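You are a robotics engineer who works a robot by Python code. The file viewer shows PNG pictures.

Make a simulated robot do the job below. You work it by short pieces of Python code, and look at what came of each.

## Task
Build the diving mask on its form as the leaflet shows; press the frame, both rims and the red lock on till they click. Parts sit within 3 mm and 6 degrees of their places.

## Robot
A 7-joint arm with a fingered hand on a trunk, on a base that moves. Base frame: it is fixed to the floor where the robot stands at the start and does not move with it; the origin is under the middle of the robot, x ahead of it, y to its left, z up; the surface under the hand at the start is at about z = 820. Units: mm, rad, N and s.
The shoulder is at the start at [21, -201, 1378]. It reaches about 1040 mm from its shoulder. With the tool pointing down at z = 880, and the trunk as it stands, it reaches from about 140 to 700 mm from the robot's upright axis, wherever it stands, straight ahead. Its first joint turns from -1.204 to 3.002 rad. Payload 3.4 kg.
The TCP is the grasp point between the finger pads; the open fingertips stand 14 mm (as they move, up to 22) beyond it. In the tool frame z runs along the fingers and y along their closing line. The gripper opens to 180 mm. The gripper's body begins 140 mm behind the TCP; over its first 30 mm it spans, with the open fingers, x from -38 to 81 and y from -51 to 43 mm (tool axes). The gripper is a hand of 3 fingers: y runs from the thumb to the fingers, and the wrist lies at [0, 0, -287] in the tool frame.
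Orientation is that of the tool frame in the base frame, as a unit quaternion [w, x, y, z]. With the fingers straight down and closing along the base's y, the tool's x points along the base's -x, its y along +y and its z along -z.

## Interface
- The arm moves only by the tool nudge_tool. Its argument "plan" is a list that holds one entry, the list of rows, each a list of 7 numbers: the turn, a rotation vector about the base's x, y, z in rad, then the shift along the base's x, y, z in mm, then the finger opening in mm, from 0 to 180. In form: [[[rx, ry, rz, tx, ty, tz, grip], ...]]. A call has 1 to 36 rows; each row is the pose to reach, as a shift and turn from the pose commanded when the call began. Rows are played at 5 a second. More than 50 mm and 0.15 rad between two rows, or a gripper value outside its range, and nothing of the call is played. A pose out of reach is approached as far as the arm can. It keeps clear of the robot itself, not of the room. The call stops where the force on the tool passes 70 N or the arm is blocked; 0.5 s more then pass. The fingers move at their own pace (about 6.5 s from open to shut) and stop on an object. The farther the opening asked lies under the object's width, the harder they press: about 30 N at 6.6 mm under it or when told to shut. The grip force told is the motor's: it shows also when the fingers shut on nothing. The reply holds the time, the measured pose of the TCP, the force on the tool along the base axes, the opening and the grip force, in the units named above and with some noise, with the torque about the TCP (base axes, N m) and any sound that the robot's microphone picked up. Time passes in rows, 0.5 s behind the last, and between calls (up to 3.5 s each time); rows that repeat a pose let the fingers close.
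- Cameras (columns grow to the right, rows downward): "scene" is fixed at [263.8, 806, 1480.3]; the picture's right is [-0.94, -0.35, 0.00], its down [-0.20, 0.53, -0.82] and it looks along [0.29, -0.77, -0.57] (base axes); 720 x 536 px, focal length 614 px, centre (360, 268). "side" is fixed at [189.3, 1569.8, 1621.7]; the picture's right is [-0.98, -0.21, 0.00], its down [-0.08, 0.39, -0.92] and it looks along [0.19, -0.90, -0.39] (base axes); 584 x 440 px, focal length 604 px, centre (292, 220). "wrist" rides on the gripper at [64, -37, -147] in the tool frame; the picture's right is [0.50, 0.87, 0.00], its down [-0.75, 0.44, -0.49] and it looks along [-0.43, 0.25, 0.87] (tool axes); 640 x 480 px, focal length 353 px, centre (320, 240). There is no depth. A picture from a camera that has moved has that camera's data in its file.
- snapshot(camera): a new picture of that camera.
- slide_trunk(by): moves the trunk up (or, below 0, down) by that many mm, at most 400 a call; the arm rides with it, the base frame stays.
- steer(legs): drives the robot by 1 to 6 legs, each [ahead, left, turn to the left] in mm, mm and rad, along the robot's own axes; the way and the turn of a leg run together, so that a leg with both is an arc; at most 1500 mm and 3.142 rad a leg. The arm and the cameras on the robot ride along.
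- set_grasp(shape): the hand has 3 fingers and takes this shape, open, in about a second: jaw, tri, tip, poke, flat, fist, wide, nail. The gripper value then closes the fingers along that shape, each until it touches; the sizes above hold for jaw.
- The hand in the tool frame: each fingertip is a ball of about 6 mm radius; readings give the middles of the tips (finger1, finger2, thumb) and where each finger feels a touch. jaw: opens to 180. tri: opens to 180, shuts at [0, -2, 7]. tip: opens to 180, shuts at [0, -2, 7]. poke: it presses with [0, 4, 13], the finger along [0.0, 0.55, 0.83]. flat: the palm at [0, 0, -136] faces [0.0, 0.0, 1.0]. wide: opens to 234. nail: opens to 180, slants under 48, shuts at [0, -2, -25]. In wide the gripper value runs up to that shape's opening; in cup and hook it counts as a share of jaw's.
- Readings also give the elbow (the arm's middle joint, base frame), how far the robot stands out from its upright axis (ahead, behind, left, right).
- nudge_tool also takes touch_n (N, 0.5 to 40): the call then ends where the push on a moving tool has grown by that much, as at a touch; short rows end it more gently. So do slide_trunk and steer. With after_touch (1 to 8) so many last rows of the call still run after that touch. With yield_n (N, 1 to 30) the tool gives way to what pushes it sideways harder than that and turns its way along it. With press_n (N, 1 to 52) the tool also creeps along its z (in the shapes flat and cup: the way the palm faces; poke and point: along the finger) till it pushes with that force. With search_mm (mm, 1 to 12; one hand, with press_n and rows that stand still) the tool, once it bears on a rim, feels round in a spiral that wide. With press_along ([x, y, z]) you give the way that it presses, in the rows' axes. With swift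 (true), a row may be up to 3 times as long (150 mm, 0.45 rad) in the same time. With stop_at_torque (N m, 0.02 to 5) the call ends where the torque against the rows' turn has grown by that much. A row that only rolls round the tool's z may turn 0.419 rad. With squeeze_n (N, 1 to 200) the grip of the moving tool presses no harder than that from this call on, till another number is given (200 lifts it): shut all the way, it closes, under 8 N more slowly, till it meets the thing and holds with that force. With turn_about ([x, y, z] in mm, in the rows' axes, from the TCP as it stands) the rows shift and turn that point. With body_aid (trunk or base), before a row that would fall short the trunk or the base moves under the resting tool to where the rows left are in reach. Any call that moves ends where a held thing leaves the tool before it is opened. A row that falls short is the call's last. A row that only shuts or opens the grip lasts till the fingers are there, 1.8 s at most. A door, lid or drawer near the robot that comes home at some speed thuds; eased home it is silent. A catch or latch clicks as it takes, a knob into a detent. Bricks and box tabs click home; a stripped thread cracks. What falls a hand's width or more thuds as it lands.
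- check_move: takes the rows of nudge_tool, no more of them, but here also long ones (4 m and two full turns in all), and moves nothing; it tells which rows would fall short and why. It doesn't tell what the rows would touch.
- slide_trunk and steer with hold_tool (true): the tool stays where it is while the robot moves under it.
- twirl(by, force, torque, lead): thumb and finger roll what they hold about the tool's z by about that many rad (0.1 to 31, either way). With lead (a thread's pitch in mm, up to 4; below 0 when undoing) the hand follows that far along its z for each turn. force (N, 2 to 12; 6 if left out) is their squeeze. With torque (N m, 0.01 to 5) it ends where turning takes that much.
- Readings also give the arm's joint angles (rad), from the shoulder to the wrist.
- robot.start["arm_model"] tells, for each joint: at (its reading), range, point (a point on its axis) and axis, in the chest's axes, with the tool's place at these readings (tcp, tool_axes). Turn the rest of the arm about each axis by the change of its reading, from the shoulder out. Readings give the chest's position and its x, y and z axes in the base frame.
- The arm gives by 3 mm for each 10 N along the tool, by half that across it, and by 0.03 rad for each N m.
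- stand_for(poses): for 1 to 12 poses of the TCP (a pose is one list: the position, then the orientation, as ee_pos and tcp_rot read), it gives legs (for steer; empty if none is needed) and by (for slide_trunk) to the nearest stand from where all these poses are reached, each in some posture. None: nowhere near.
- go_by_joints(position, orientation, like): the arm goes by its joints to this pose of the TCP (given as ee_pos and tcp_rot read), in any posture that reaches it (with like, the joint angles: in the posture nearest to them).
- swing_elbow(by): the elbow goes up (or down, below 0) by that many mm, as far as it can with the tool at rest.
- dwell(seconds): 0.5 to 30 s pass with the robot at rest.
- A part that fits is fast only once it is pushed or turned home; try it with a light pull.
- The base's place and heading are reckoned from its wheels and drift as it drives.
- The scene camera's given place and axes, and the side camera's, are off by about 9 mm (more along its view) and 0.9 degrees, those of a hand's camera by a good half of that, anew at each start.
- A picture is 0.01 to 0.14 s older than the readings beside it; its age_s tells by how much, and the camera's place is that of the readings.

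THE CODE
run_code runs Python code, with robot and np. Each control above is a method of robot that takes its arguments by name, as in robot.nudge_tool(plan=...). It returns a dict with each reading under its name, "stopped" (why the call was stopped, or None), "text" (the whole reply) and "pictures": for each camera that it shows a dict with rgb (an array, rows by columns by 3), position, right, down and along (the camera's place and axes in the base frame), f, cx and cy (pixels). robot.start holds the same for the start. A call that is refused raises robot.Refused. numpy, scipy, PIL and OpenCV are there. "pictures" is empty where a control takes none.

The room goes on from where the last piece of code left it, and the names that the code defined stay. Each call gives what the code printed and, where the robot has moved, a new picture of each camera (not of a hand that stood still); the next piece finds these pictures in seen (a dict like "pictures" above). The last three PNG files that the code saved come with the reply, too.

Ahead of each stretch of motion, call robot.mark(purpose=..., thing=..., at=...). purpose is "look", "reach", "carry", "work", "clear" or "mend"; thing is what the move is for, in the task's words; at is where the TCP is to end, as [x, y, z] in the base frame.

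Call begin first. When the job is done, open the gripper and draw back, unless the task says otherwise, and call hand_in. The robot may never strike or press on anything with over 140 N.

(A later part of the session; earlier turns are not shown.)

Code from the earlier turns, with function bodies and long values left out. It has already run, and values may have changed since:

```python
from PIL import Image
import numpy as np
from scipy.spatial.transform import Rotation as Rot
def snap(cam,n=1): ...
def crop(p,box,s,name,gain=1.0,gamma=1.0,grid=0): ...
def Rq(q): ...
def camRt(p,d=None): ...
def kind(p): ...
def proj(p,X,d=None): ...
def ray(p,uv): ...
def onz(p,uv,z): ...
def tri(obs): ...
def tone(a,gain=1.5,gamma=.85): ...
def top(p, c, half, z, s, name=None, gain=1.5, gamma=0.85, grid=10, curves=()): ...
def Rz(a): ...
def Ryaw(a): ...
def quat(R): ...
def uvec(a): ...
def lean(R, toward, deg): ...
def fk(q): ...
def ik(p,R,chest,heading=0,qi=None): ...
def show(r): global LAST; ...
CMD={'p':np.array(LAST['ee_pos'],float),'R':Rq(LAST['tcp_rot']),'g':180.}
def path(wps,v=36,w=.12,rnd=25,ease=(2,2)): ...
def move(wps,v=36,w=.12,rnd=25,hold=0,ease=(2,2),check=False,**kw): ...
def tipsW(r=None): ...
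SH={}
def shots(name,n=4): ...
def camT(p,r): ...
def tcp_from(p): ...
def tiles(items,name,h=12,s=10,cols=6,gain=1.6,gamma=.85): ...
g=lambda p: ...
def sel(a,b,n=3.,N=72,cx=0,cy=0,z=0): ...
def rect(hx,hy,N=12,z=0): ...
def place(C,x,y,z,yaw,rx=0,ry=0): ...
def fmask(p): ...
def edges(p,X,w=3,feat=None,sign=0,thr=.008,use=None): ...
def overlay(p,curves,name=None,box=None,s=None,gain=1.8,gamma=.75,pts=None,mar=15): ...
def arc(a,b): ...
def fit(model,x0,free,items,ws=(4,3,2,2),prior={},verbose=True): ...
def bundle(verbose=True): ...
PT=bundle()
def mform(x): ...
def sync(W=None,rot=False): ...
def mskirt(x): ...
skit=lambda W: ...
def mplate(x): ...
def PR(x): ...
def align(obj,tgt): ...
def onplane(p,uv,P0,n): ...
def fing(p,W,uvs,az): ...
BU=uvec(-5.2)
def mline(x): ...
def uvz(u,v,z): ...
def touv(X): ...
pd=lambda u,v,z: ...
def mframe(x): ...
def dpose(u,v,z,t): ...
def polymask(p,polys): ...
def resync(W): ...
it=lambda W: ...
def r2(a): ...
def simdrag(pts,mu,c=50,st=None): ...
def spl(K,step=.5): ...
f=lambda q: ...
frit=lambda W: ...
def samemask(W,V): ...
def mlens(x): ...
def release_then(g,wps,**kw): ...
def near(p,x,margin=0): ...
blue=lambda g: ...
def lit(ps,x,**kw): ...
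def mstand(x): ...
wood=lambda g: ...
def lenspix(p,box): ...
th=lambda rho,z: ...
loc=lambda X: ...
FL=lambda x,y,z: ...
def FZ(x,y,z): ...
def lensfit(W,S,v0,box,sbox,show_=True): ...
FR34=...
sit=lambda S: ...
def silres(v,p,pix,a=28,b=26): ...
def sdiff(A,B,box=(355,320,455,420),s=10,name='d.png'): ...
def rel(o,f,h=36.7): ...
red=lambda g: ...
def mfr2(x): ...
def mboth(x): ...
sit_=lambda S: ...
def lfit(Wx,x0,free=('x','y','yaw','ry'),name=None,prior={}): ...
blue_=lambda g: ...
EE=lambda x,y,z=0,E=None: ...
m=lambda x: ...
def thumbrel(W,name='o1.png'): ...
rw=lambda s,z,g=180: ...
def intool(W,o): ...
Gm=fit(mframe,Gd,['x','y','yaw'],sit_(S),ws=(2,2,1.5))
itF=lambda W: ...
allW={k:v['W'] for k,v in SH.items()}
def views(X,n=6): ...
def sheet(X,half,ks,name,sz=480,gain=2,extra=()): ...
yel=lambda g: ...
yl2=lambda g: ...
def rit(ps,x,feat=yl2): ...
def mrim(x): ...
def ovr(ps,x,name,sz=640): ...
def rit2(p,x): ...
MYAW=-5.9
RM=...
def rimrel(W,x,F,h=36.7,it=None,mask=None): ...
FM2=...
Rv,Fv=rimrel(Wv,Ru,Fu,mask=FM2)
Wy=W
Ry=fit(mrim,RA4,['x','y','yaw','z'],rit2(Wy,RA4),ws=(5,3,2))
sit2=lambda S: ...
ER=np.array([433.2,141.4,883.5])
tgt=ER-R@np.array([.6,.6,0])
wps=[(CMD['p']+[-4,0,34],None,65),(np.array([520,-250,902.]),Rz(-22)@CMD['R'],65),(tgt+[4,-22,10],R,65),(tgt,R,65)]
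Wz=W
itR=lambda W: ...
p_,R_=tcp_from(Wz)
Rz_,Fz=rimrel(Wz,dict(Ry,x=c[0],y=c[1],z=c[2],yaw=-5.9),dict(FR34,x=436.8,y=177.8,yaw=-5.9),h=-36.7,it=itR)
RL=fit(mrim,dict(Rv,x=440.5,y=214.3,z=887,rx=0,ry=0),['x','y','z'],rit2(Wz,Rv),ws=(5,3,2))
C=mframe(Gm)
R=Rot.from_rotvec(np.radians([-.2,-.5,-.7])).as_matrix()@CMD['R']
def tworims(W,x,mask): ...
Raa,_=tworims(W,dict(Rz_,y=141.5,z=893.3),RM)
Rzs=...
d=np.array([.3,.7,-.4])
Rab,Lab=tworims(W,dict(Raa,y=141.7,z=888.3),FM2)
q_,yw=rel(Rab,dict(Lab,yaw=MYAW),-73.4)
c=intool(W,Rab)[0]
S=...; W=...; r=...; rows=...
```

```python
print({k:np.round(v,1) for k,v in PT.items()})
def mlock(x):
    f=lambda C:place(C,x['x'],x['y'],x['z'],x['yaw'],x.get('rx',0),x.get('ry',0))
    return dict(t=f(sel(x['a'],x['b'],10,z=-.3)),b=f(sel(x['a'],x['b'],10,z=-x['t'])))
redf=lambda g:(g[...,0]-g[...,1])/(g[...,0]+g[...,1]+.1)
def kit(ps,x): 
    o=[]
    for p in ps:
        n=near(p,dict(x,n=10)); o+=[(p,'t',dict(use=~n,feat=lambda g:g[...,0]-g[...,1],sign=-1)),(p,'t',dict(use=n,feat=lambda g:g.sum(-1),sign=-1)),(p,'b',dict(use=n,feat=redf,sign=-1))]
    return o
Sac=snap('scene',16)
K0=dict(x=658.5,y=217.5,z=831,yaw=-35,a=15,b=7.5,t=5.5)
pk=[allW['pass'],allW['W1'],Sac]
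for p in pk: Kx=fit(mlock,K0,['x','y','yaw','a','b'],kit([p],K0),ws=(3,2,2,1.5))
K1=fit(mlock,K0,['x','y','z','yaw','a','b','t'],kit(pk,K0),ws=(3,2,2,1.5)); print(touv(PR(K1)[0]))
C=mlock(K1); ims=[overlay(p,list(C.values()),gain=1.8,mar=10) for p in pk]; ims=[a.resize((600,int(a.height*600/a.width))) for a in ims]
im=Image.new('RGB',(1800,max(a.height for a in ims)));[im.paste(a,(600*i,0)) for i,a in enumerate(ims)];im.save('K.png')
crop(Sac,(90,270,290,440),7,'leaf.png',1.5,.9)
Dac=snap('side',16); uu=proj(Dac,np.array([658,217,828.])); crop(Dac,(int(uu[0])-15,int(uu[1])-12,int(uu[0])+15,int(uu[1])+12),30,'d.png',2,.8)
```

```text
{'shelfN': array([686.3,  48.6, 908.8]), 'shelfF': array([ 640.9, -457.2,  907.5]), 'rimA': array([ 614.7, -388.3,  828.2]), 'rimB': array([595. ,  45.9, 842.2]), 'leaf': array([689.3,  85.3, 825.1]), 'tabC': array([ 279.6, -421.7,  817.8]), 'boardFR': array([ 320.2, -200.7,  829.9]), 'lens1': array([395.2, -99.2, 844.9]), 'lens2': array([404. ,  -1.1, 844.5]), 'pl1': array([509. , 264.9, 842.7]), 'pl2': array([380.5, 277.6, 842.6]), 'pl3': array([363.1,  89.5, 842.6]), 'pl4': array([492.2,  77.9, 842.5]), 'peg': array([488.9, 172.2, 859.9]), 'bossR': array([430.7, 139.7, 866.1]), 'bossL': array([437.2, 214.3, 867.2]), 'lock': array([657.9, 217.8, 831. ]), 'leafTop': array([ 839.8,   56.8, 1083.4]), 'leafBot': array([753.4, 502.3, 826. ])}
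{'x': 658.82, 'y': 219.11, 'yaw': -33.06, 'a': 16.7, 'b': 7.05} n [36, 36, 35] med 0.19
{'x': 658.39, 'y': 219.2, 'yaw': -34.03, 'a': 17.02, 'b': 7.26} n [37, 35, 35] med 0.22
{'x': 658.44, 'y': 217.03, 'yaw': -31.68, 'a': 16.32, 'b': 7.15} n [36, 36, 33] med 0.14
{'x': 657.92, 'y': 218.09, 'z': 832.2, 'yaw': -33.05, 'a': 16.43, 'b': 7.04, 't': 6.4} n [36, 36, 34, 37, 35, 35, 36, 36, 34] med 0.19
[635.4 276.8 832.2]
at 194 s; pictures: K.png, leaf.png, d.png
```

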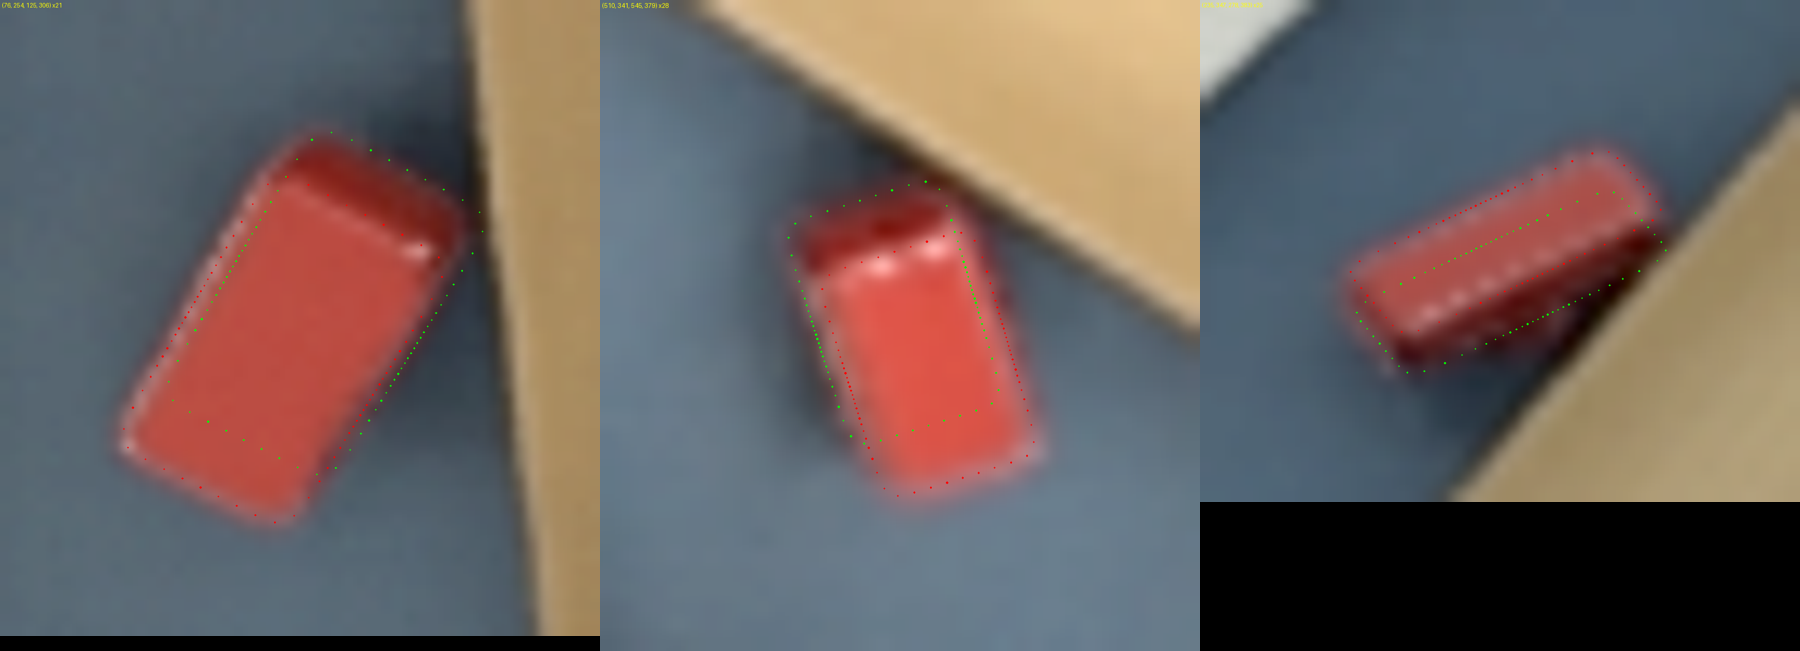

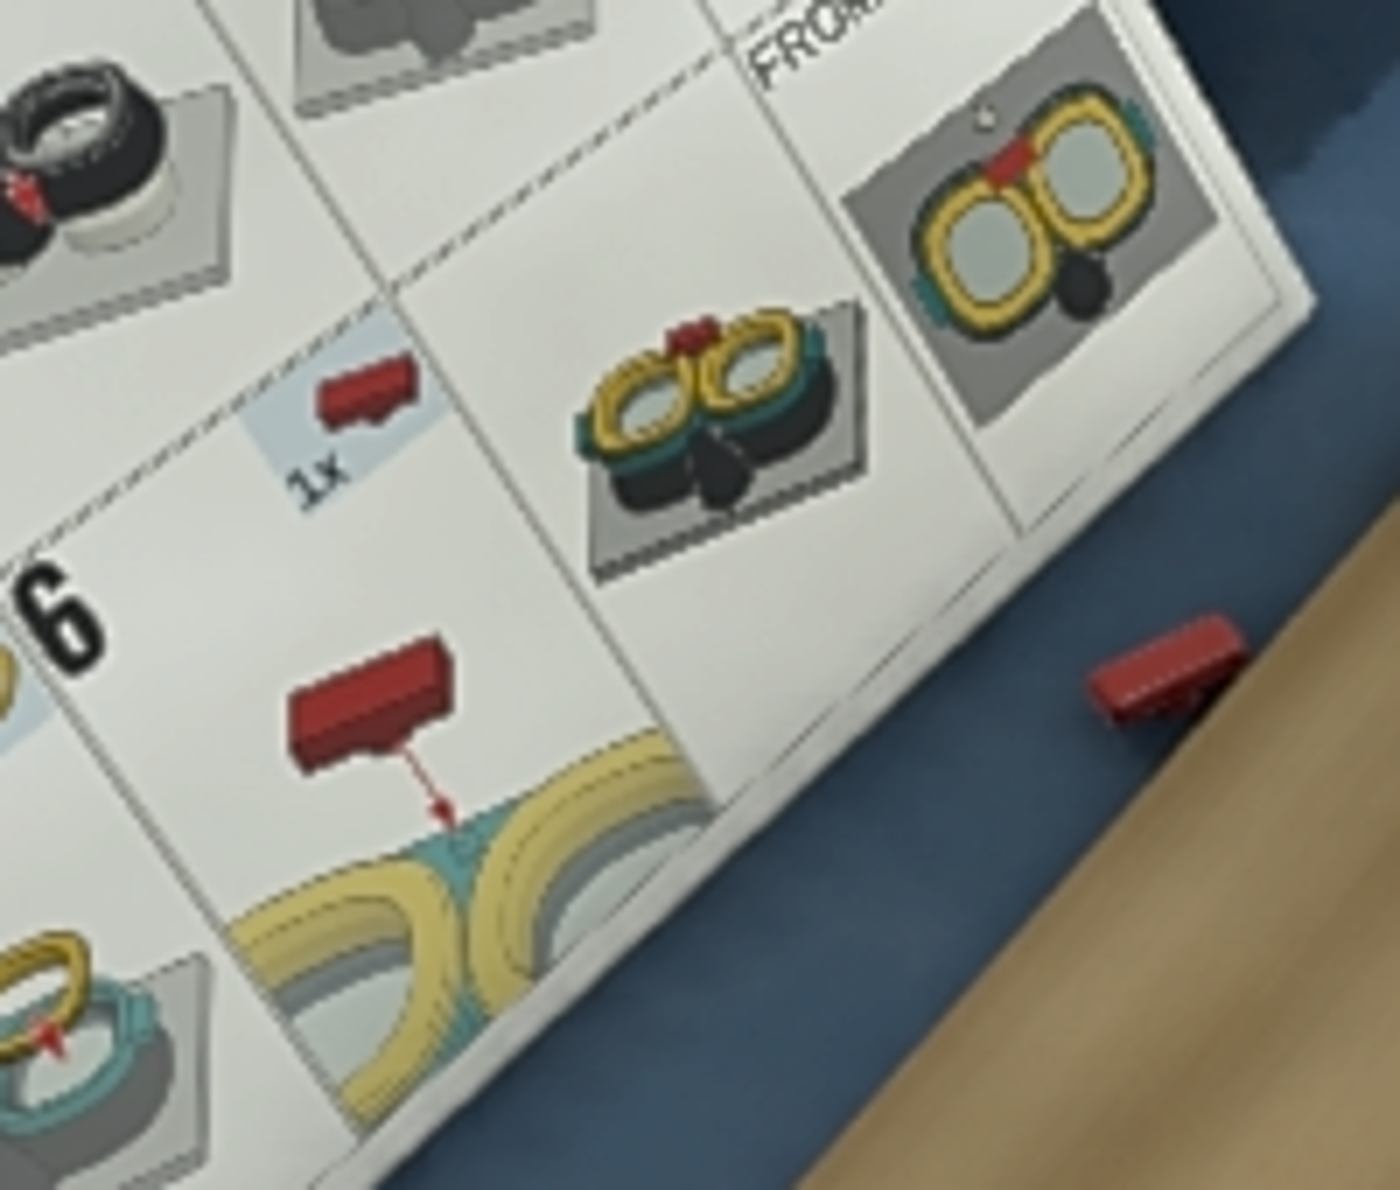

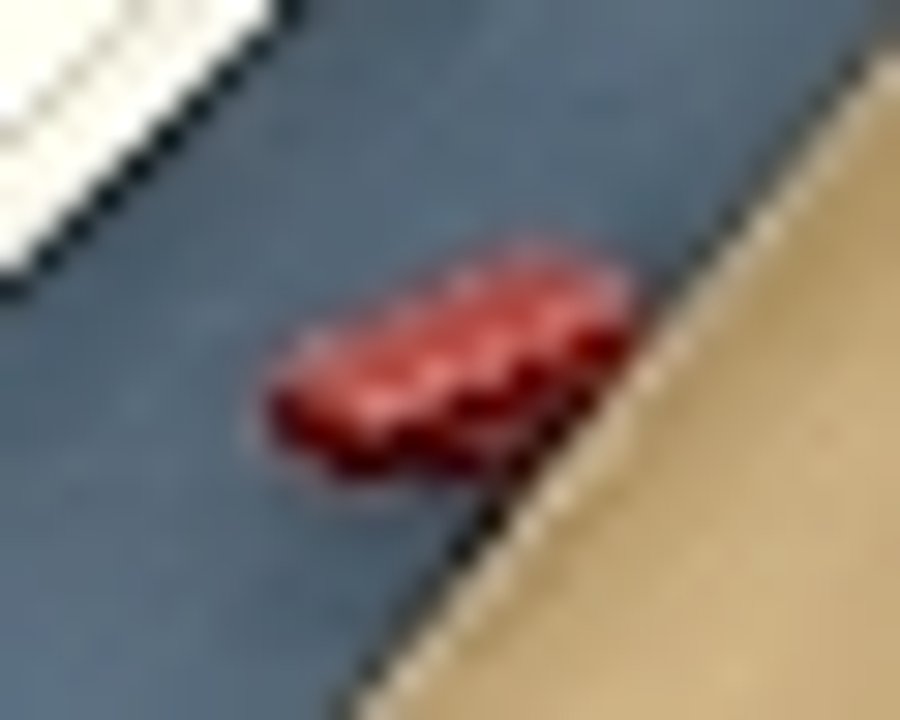

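```python
CMD['p']=np.array([434.0,141.2,898.2])
R=Ryaw(237); K0=np.array([658.7,218.8,831.])
tgt=K0+5*uvec(-33); tgt[2]=860
robot.mark(purpose='reach',thing='red lock',at=[*tgt[:2].round(1),840])
wps=[(CMD['p']+[2,0,22],None,50),(np.array([560,185,925.]),Ryaw(185),29),(tgt+[-12,0,42],R,29),(tgt,R,29)]
move(wps,v=28,w=.145,rnd=22,check=True)
move(wps,v=28,w=.145,rnd=22)
W,S,D=shots('ad',10); Wad,Sad,Dad=W,S,D
crop(W,(0,0,640,480),2,'w.png',1.8,.75)
uu=proj(S,tgt); crop(S,(int(uu[0])-70,int(uu[1])-75,int(uu[0])+70,int(uu[1])+45),8,'s.png',1.8,.8)
ud=proj(D,tgt); crop(D,(int(ud[0])-45,int(ud[1])-45,int(ud[0])+45,int(ud[1])+30),12,'d.png',1.8,.8)
```

```text
20 every row is in reach
fingertips at the last pose, as now bent (base frame): [[691.0, 229.0, 852.0], [662.0, 184.0, 852.0], [637.0, 232.0, 852.0]]
clock: 198.5
ee_pos: [663.8, 216.0, 860.5]
tcp_rot: [-0.001, 0.878, 0.479, 0.0]
wrist_force: [0.3, -0.3, -0.2]
wrist_torque: [0.01, 0.02, -0.01]
finger_gap: 28.2
gripper_force: 0.1
shape: wide
fingertips: [[18.3, 10.5, 7.1], [-17.0, 10.6, 6.2], [0.0, -21.3, 6.9]]
joint angles: [1.429, 0.162, -1.546, 0.876, -1.7, 1.457, -1.85]
joints allow a turn about the tool's z of: [4.887, -1.047]
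robot x, y, heading: [8.6, 186.1, 0.006]
err [ 0.9 -0.1  0.5] [0.1  0.05 0.23]
at 199 s; pictures: scene, wrist, side, w.png, s.png, d.png
```

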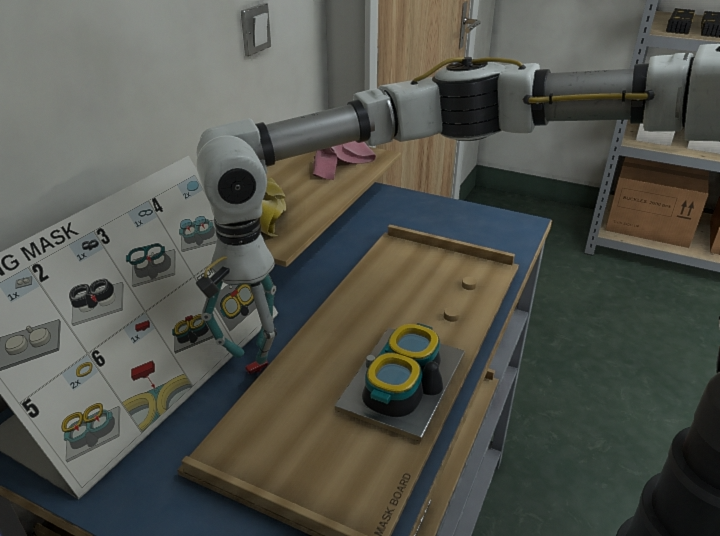

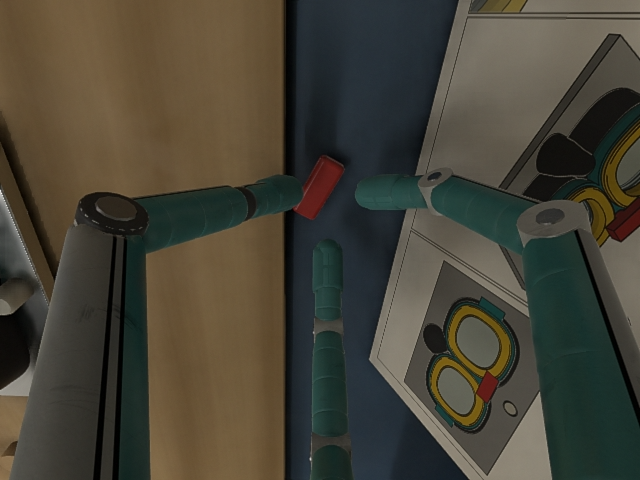

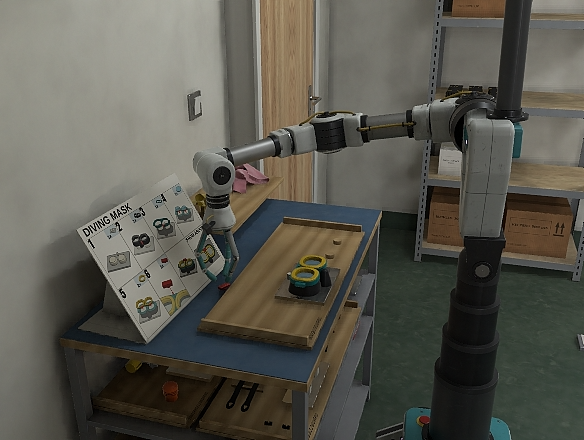

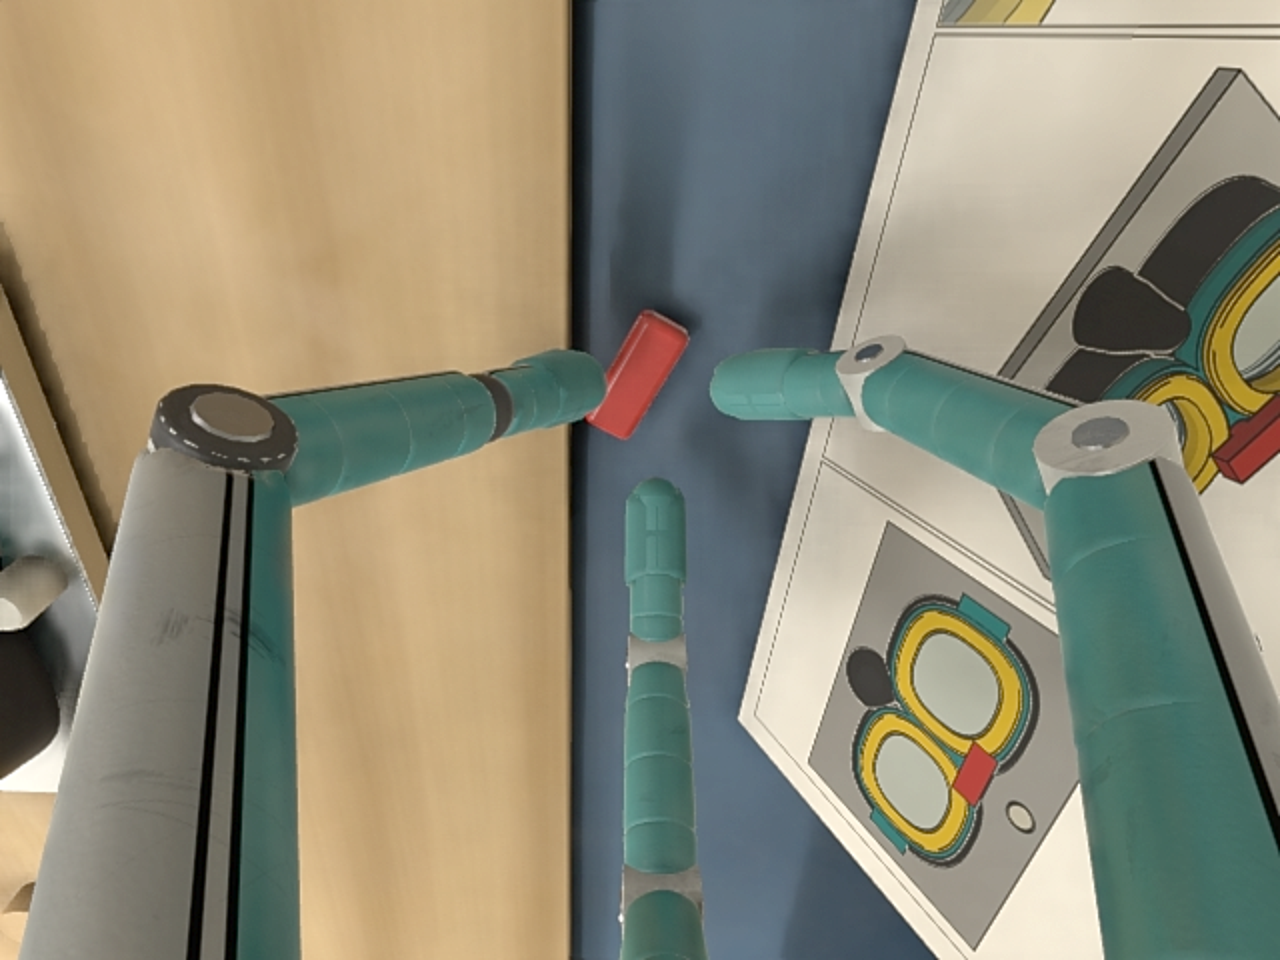

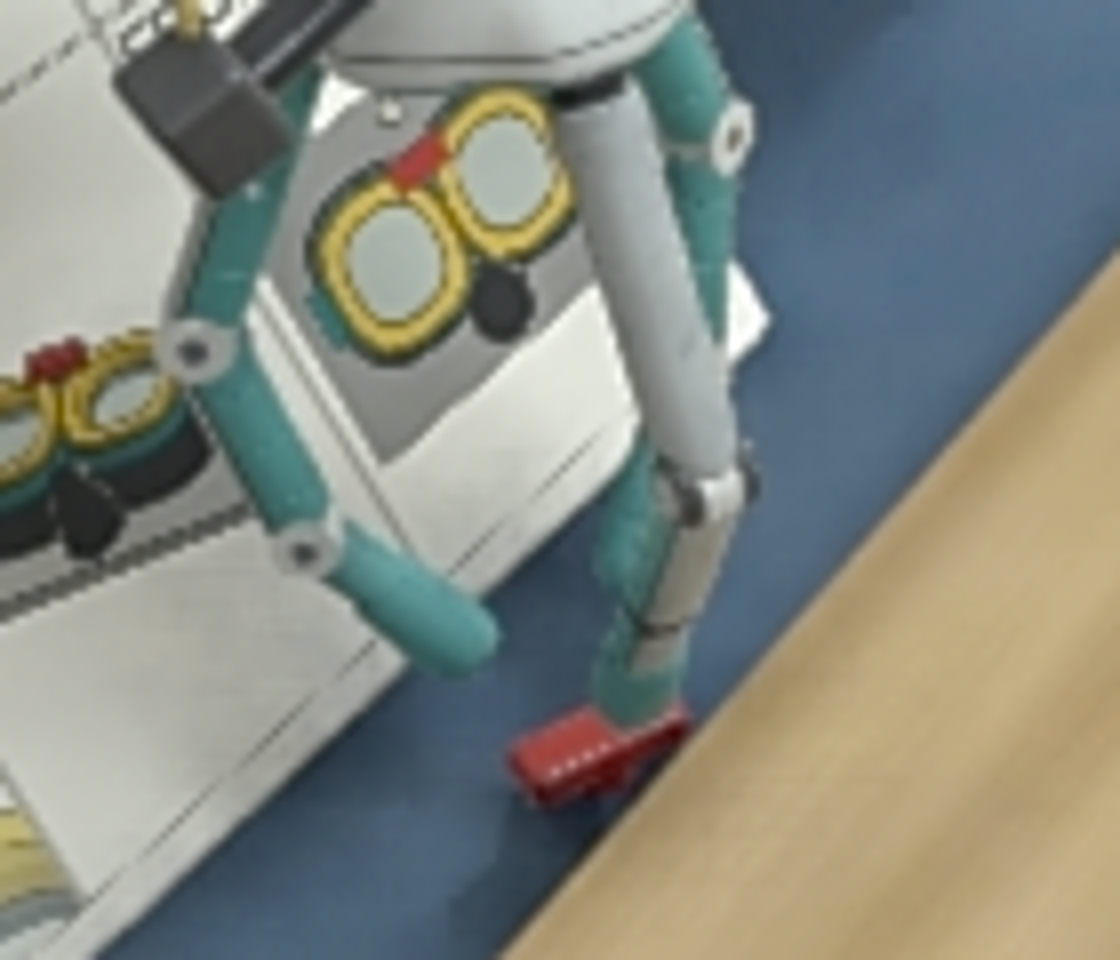

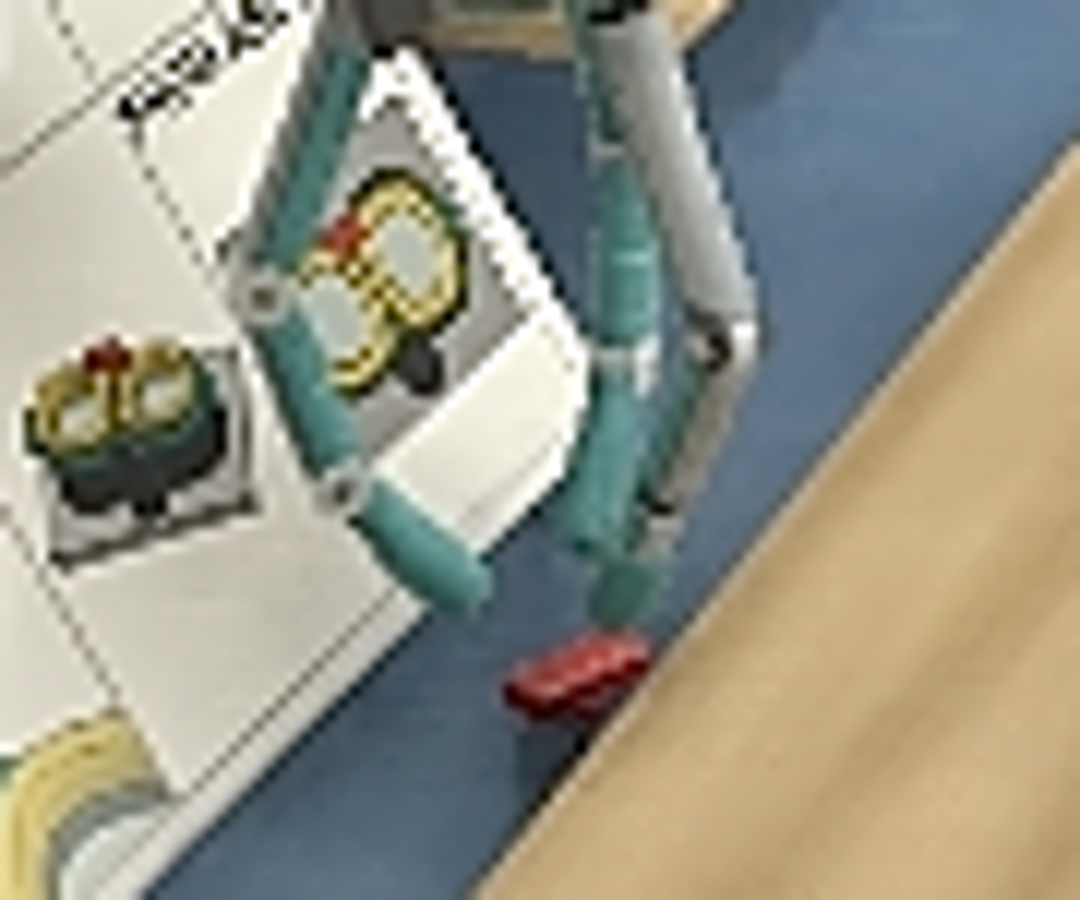

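```python
p_,R_=tcp_from(Wad); print(p_)
polymask(Wad,[[(0,170),(240,180),(275,170),(298,176),(305,196),(295,213),(255,228),(155,245),(155,480),(0,480)]])
Kw=dict(K1,z=831,x=659,y=219,a=16,b=7,t=6)
kw_=lambda p,x:[(p,'t',dict(use=~near(p,dict(x,n=10)),feat=lambda g:g[...,0]-g[...,1],sign=-1)),(p,'b',dict(use=near(p,dict(x,n=10)),feat=lambda g:g[...,0],sign=-1))]
Kw=fit(mlock,Kw,['x','y','yaw','a','b'],kw_(Wad,Kw),ws=(5,3,2,2)); print(intool(Wad,Kw),touv(PR(Kw)[0]))
tt=[p_+R_@np.array(t) for t in LAST['fingertips']]
top(Wad,(675,216),45,831,13,'t.png',gain=2.2,gamma=.7,curves=[[t+uvec(a)*6 for a in range(0,360,15)] for t in tt]+[[uvz(618.5,v,832) for v in range(240,320,2)],mlock(Kw)['t']])
overlay(Wad,list(mlock(Kw).values()),'o1.png',box=(275,140,365,235),s=11)
for q in [(285.3,60),(285.3,150),(285.2,260),(285,400)]: print('board',touv(onz(Wad,q,832)))
LB=[onz(Wad,q,821) for q in[(458,0),(420,152),(369,359)]]; print('leaf',np.round(LB,1))
nL=np.cross(PT['leafBot']-PT['leaf'],PT['leafTop']-PT['leaf']); nL/=-np.linalg.norm(nL); print(nL,[(x-PT['leaf'])@nL for x in LB])
# finger1 joints from the wrist picture (side face is ~7 mm off the finger's plane)
tn=uvec(27+90)
for q in[(435,176),(549,217)]:
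    X=onplane(Wad,q,p_+7.5*tn,tn); print('joint r,z',((X-p_)@uvec(27)).round(1),(X[2]-p_[2]).round(1),'dist now',((X-15*tn-LB[1])@nL).round(1))
for q in[(305,550),(195,350)]:
    X=onplane(Sad,np.array([int(uu[0])-70+q[0]/8,int(uu[1])-75+q[1]/8]),p_+7.5*tn,tn); print('scene joint r,z',((X-p_)@uvec(27)).round(1),(X[2]-p_[2]).round(1),'dist now',((X-15*tn-LB[1])@nL).round(1))
```

```text
[663.99559632 216.03364607 859.14025976]
{'x': 658.7, 'y': 220.73, 'yaw': -32.04, 'a': 15.78, 'b': 6.79} n [33, 25] med 0.07
(array([ 1.07, -6.95, 28.15]), 'yaw', np.float64(89.2), 'n', array([-0. , -0.1])) [636.  279.5 831. ]
board [619.7 340.4 832. ]
board [619.6 301.  832. ]
board [619.6 237.3 832. ]
board [619.4 113.9 832. ]
leaf [[723.9 302.4 821. ]
 [713.6 236.6 821. ]
 [690.4  85.4 821. ]]
[-0.8503756   0.12977716  0.5099208 ] [np.float64(-3.361479801476154), np.float64(-3.1351674585514173), np.float64(-3.084422042762723)]
joint r,z 47.8 22.5 dist now 33.2
joint r,z 61.0 71.4 dist now 48.9
scene joint r,z 44.4 26.1 dist now 37.5
scene joint r,z 57.5 74.6 dist now 53.1
at 199 s; pictures: t.png, o1.png
```

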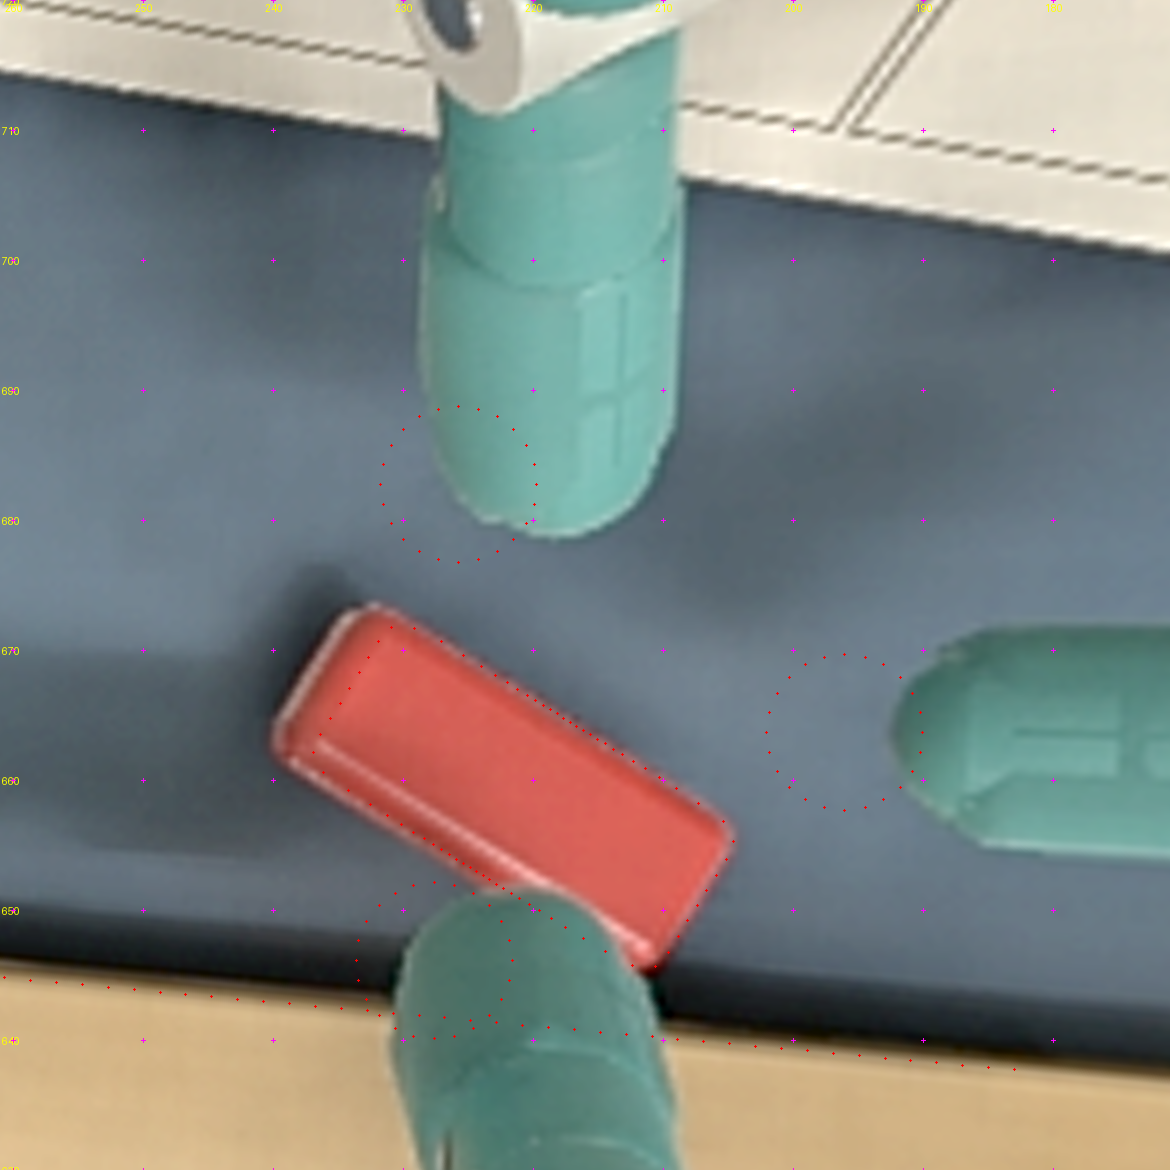

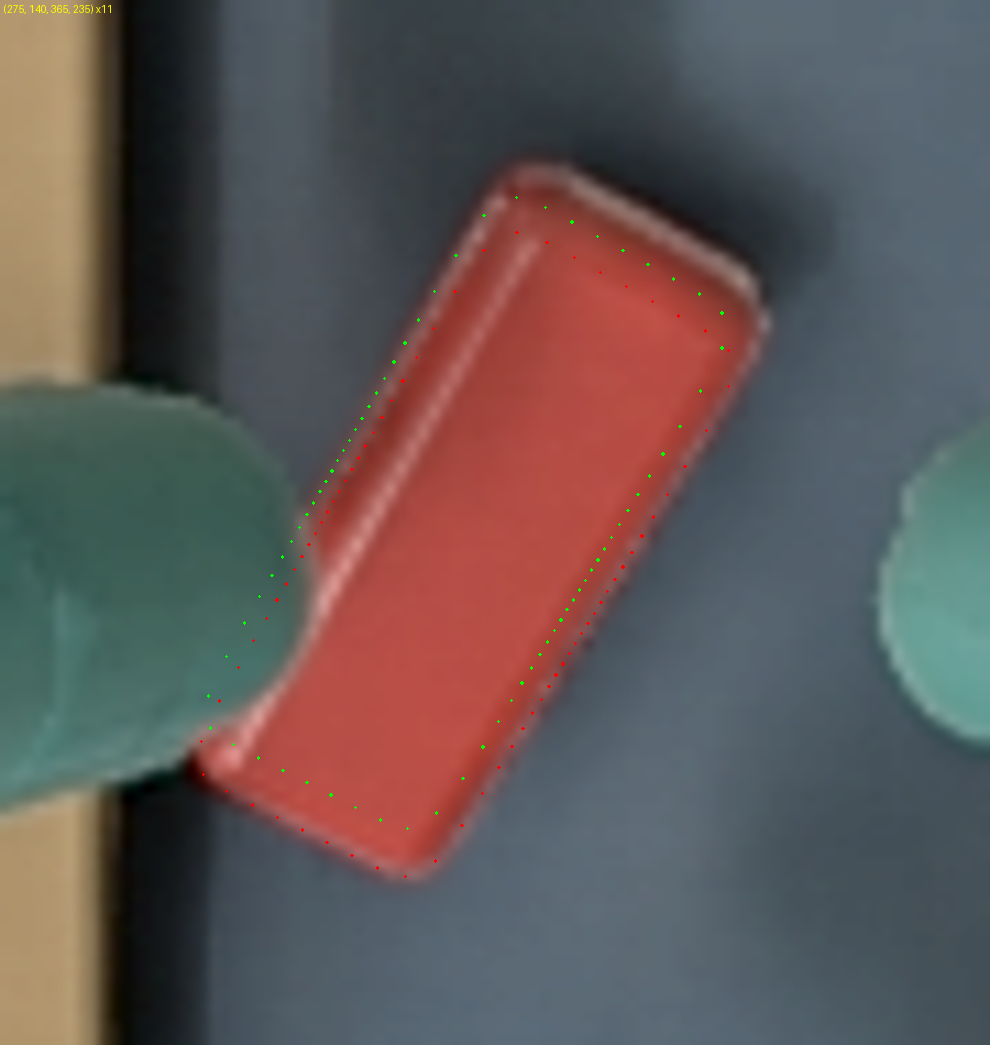

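```python
def mlock(x):
    f=lambda C:place(C,x['x'],x['y'],x['z'],x['yaw'],x.get('rx',0),x.get('ry',0))
    return dict(t=f(sel(x['a'],x['b'],10,z=-1.2)),b=f(sel(x['a'],x['b'],10,z=-x['t'])))
kw_=lambda p,x:[(p,'t',dict(use=~near(p,dict(x,n=10)),feat=red,sign=-1)),(p,'b',dict(use=near(p,dict(x,n=10)),feat=red,sign=-1))]
Kw=fit(mlock,dict(Kw,a=17,b=7,t=6,z=830.3,x=659.1,y=221.2),['x','y','yaw','a','b'],kw_(Wad,Kw),ws=(3,2,2)); print(intool(Wad,Kw),touv(PR(Kw)[0]))
overlay(Wad,list(mlock(Kw).values()),'o0.png',box=(275,140,365,235),s=8)
kc=PR(Kw)[0]; n_=uvec(Kw['yaw']); dk=kc@BU-619.6
th0=kc-n_*(dk-7.6)/(n_@BU); print(dk,(dk-7.6)/(n_@BU))
dxy=th0-tt[2]; dxy[2]=0; print(dxy)
CMD['p']=np.array([663.6,216.0,859.9]); R=Ryaw(237.6)
p1=CMD['p']+dxy; p1[2]=842
robot.mark(purpose='work',thing='red lock',at=(p1+10*n_).round(1).tolist())
move([(p1+[0,0,8],R,29),(p1,R,29),(p1+10*n_,R,29)],v=4.5,rnd=2,ease=(0,1))
W,S,D=shots('ae',10); Wae=W
KM=[[(0,170),(240,180),(275,170),(298,176),(305,196),(295,213),(255,228),(155,245),(155,480),(0,480)],[(311,245),(328,236),(345,245),(360,480),(305,480)],[(353,190),(365,174),(420,170),(450,165),(640,200),(640,480),(520,480),(515,250),(420,213),(362,213),(353,203)]]
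polymask(Wae,KM)
c=kc+9*n_; Ke=dict(Kw,x=c[0],y=c[1]); Ke=fit(mlock,Ke,['x','y','yaw'],kw_(Wae,Ke),ws=(9,6,4,3,2)); print(intool(Wae,Ke),touv(PR(Ke)[0]),tcp_from(Wae)[0])
overlay(Wae,list(mlock(Ke).values()),'o1.png',box=(240,140,400,290),s=7)
crop(S,(int(uu[0])-70,int(uu[1])-55,int(uu[0])+50,int(uu[1])+45),9,'s.png',1.8,.8)
```

```text
{'x': 659.3, 'y': 221.08, 'yaw': -31.95, 'a': 17.17, 'b': 7.0} n [33, 27] med 0.08
(array([ 1.69, -6.63, 28.85]), 'yaw', np.float64(89.1), 'n', array([-0. , -0.1])) [636.6 279.9 830.3]
16.95165049772993 10.472342762582468
[ 4.31916208 -0.97696887  0.        ]
clock: 200.3
ee_pos: [675.8, 208.9, 840.8]
tcp_rot: [0.002, 0.876, 0.482, -0.001]
wrist_force: [0.2, 0.3, 0.3]
wrist_torque: [0.0, -0.03, 0.01]
finger_gap: 28.2
gripper_force: 0.1
shape: wide
fingertips: [[18.3, 10.5, 7.1], [-17.0, 10.6, 6.2], [0.0, -21.3, 6.9]]
joint angles: [1.408, 0.136, -1.553, 0.792, -1.707, 1.433, -1.911]
joints allow a turn about the tool's z of: [4.887, -1.047]
robot x, y, heading: [8.5, 186.1, 0.006]
err [-0.6 -0.8 -1.2] [-0.26 -0.01  0.04]
{'x': 669.22, 'y': 215.18, 'yaw': -33.54} n [36, 17] med 0.14
(array([ 0.66, -7.92,  9.24]), 'yaw', np.float64(91.2), 'n', array([-0.2,  0. ])) [647.  274.9 830.3] [675.58015563 210.41304932 839.53796478]
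at 200 s; pictures: scene, wrist, side, o0.png, o1.png, s.png
```

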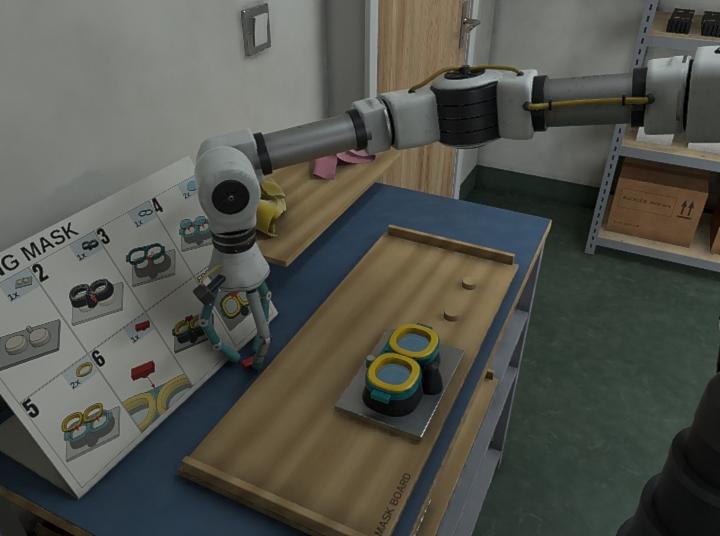

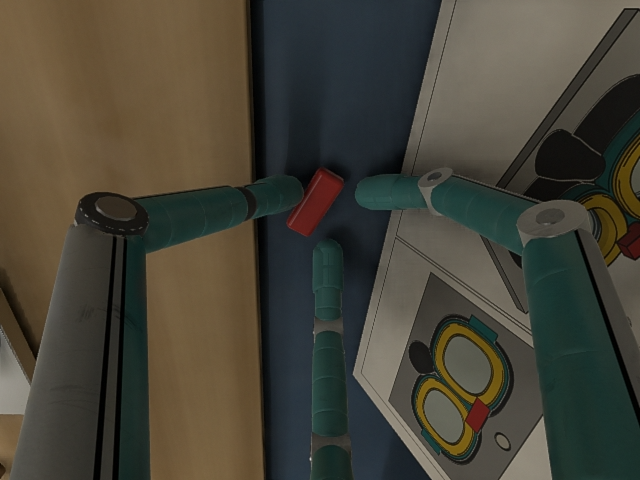

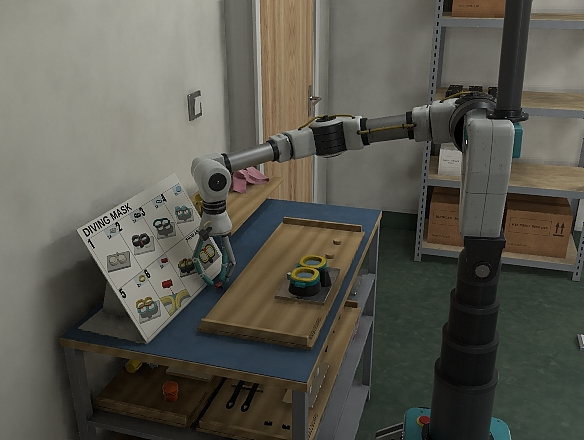

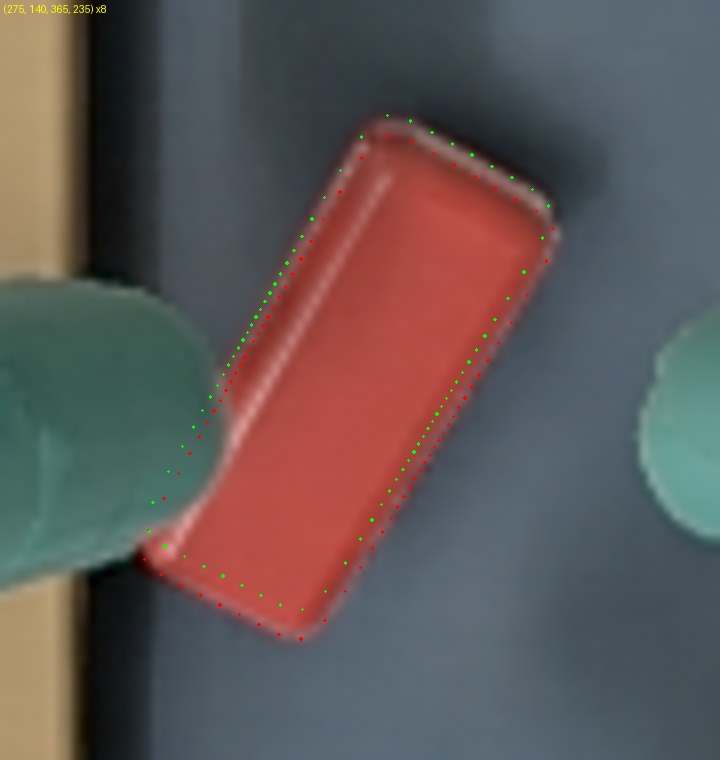

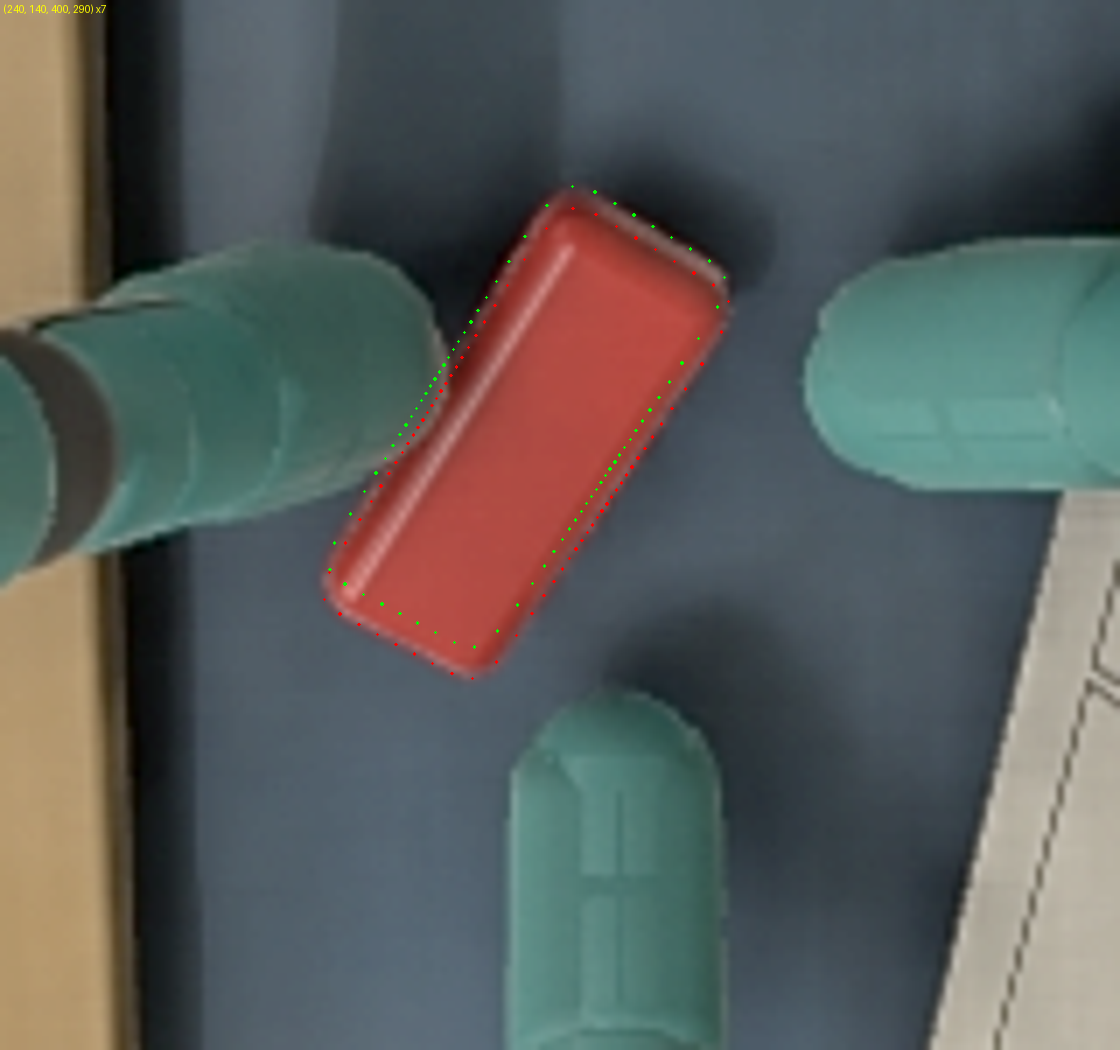

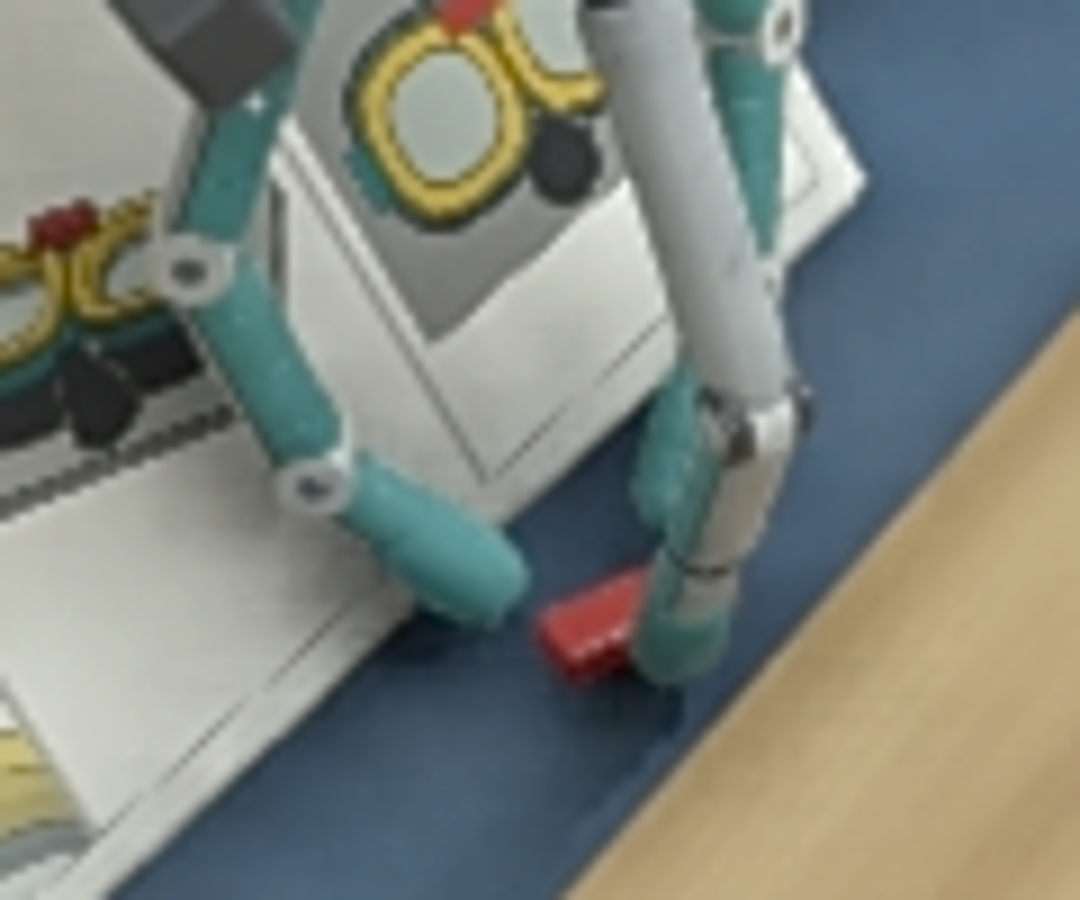

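```python
CMD['p']=np.array([675.9,209.7,840.4])
tgt=CMD['p']+CMD['R']@np.array([.4,-3.0,5.2]); R=Ryaw(237)
robot.mark(purpose='reach',thing='red lock',at=tgt.round(1).tolist())
move([(tgt+[0,0,3],R,29),(tgt,R,29)],v=4,rnd=1,ease=(0,0))
W=snap('wrist',8); polymask(W,KM)
Kf=fit(mlock,Ke,['x','y','yaw'],kw_(W,Ke),ws=(5,3,2)); c=intool(W,Kf)[0]; print(intool(W,Kf))
if abs(c[0])<1.6 and abs(c[1]+4.7)<2:
    r=robot.nudge_tool(plan=[[[0,0,0,0,0,0,12]]],squeeze_n=4); show(r); CMD['g']=12
W,S,D=shots('af',10); Waf=W
crop(W,(240,140,400,290),7,'w.png',1.9,.75)
crop(S,(int(uu[0])-70,int(uu[1])-55,int(uu[0])+50,int(uu[1])+45),9,'s.png',1.8,.8)
```

```text
clock: 201.1
ee_pos: [672.7, 211.9, 836.1]
tcp_rot: [0.002, 0.878, 0.478, -0.001]
wrist_force: [0.3, 0.3, 0.6]
wrist_torque: [0.04, -0.01, 0.0]
finger_gap: 28.2
gripper_force: 0.0
shape: wide
fingertips: [[18.3, 10.5, 7.1], [-17.0, 10.6, 6.2], [0.0, -21.3, 6.9]]
joint angles: [1.401, 0.133, -1.557, 0.792, -1.709, 1.426, -1.901]
joints allow a turn about the tool's z of: [4.887, -1.047]
robot x, y, heading: [8.5, 186.1, 0.006]
err [-0.9  0.3  0.9] [-0.26 -0.01  0.13]
{'x': 669.34, 'y': 214.35, 'yaw': -32.99} n [33, 35] med 0.17
(array([-0.17, -4.98,  3.85]), 'yaw', np.float64(90.2), 'n', array([-0.2,  0.1]))
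clock: 202.3
ee_pos: [672.6, 212.1, 836.1]
tcp_rot: [0.001, 0.878, 0.478, 0.0]
wrist_force: [0.5, -0.6, 0.2]
mean force: [0.34, 0.14, 0.1]
wrist_torque: [0.01, 0.0, 0.01]
finger_gap: 18.0
gripper_force: 4.0
shape: wide
fingertips: [[9.9, 5.9, 6.0], [-9.2, 7.0, 5.7], [0.1, -14.8, 7.4]]
touch: [[10.2, 4.2, 6.6], [-9.3, 2.8, 5.4], [0.1, -10.8, 7.0]]
joint angles: [1.401, 0.133, -1.557, 0.792, -1.71, 1.426, -1.899]
joints allow a turn about the tool's z of: [4.887, -1.047]
robot x, y, heading: [8.5, 186.1, 0.006]
at 202 s; pictures: scene, wrist, side, w.png, s.png
```

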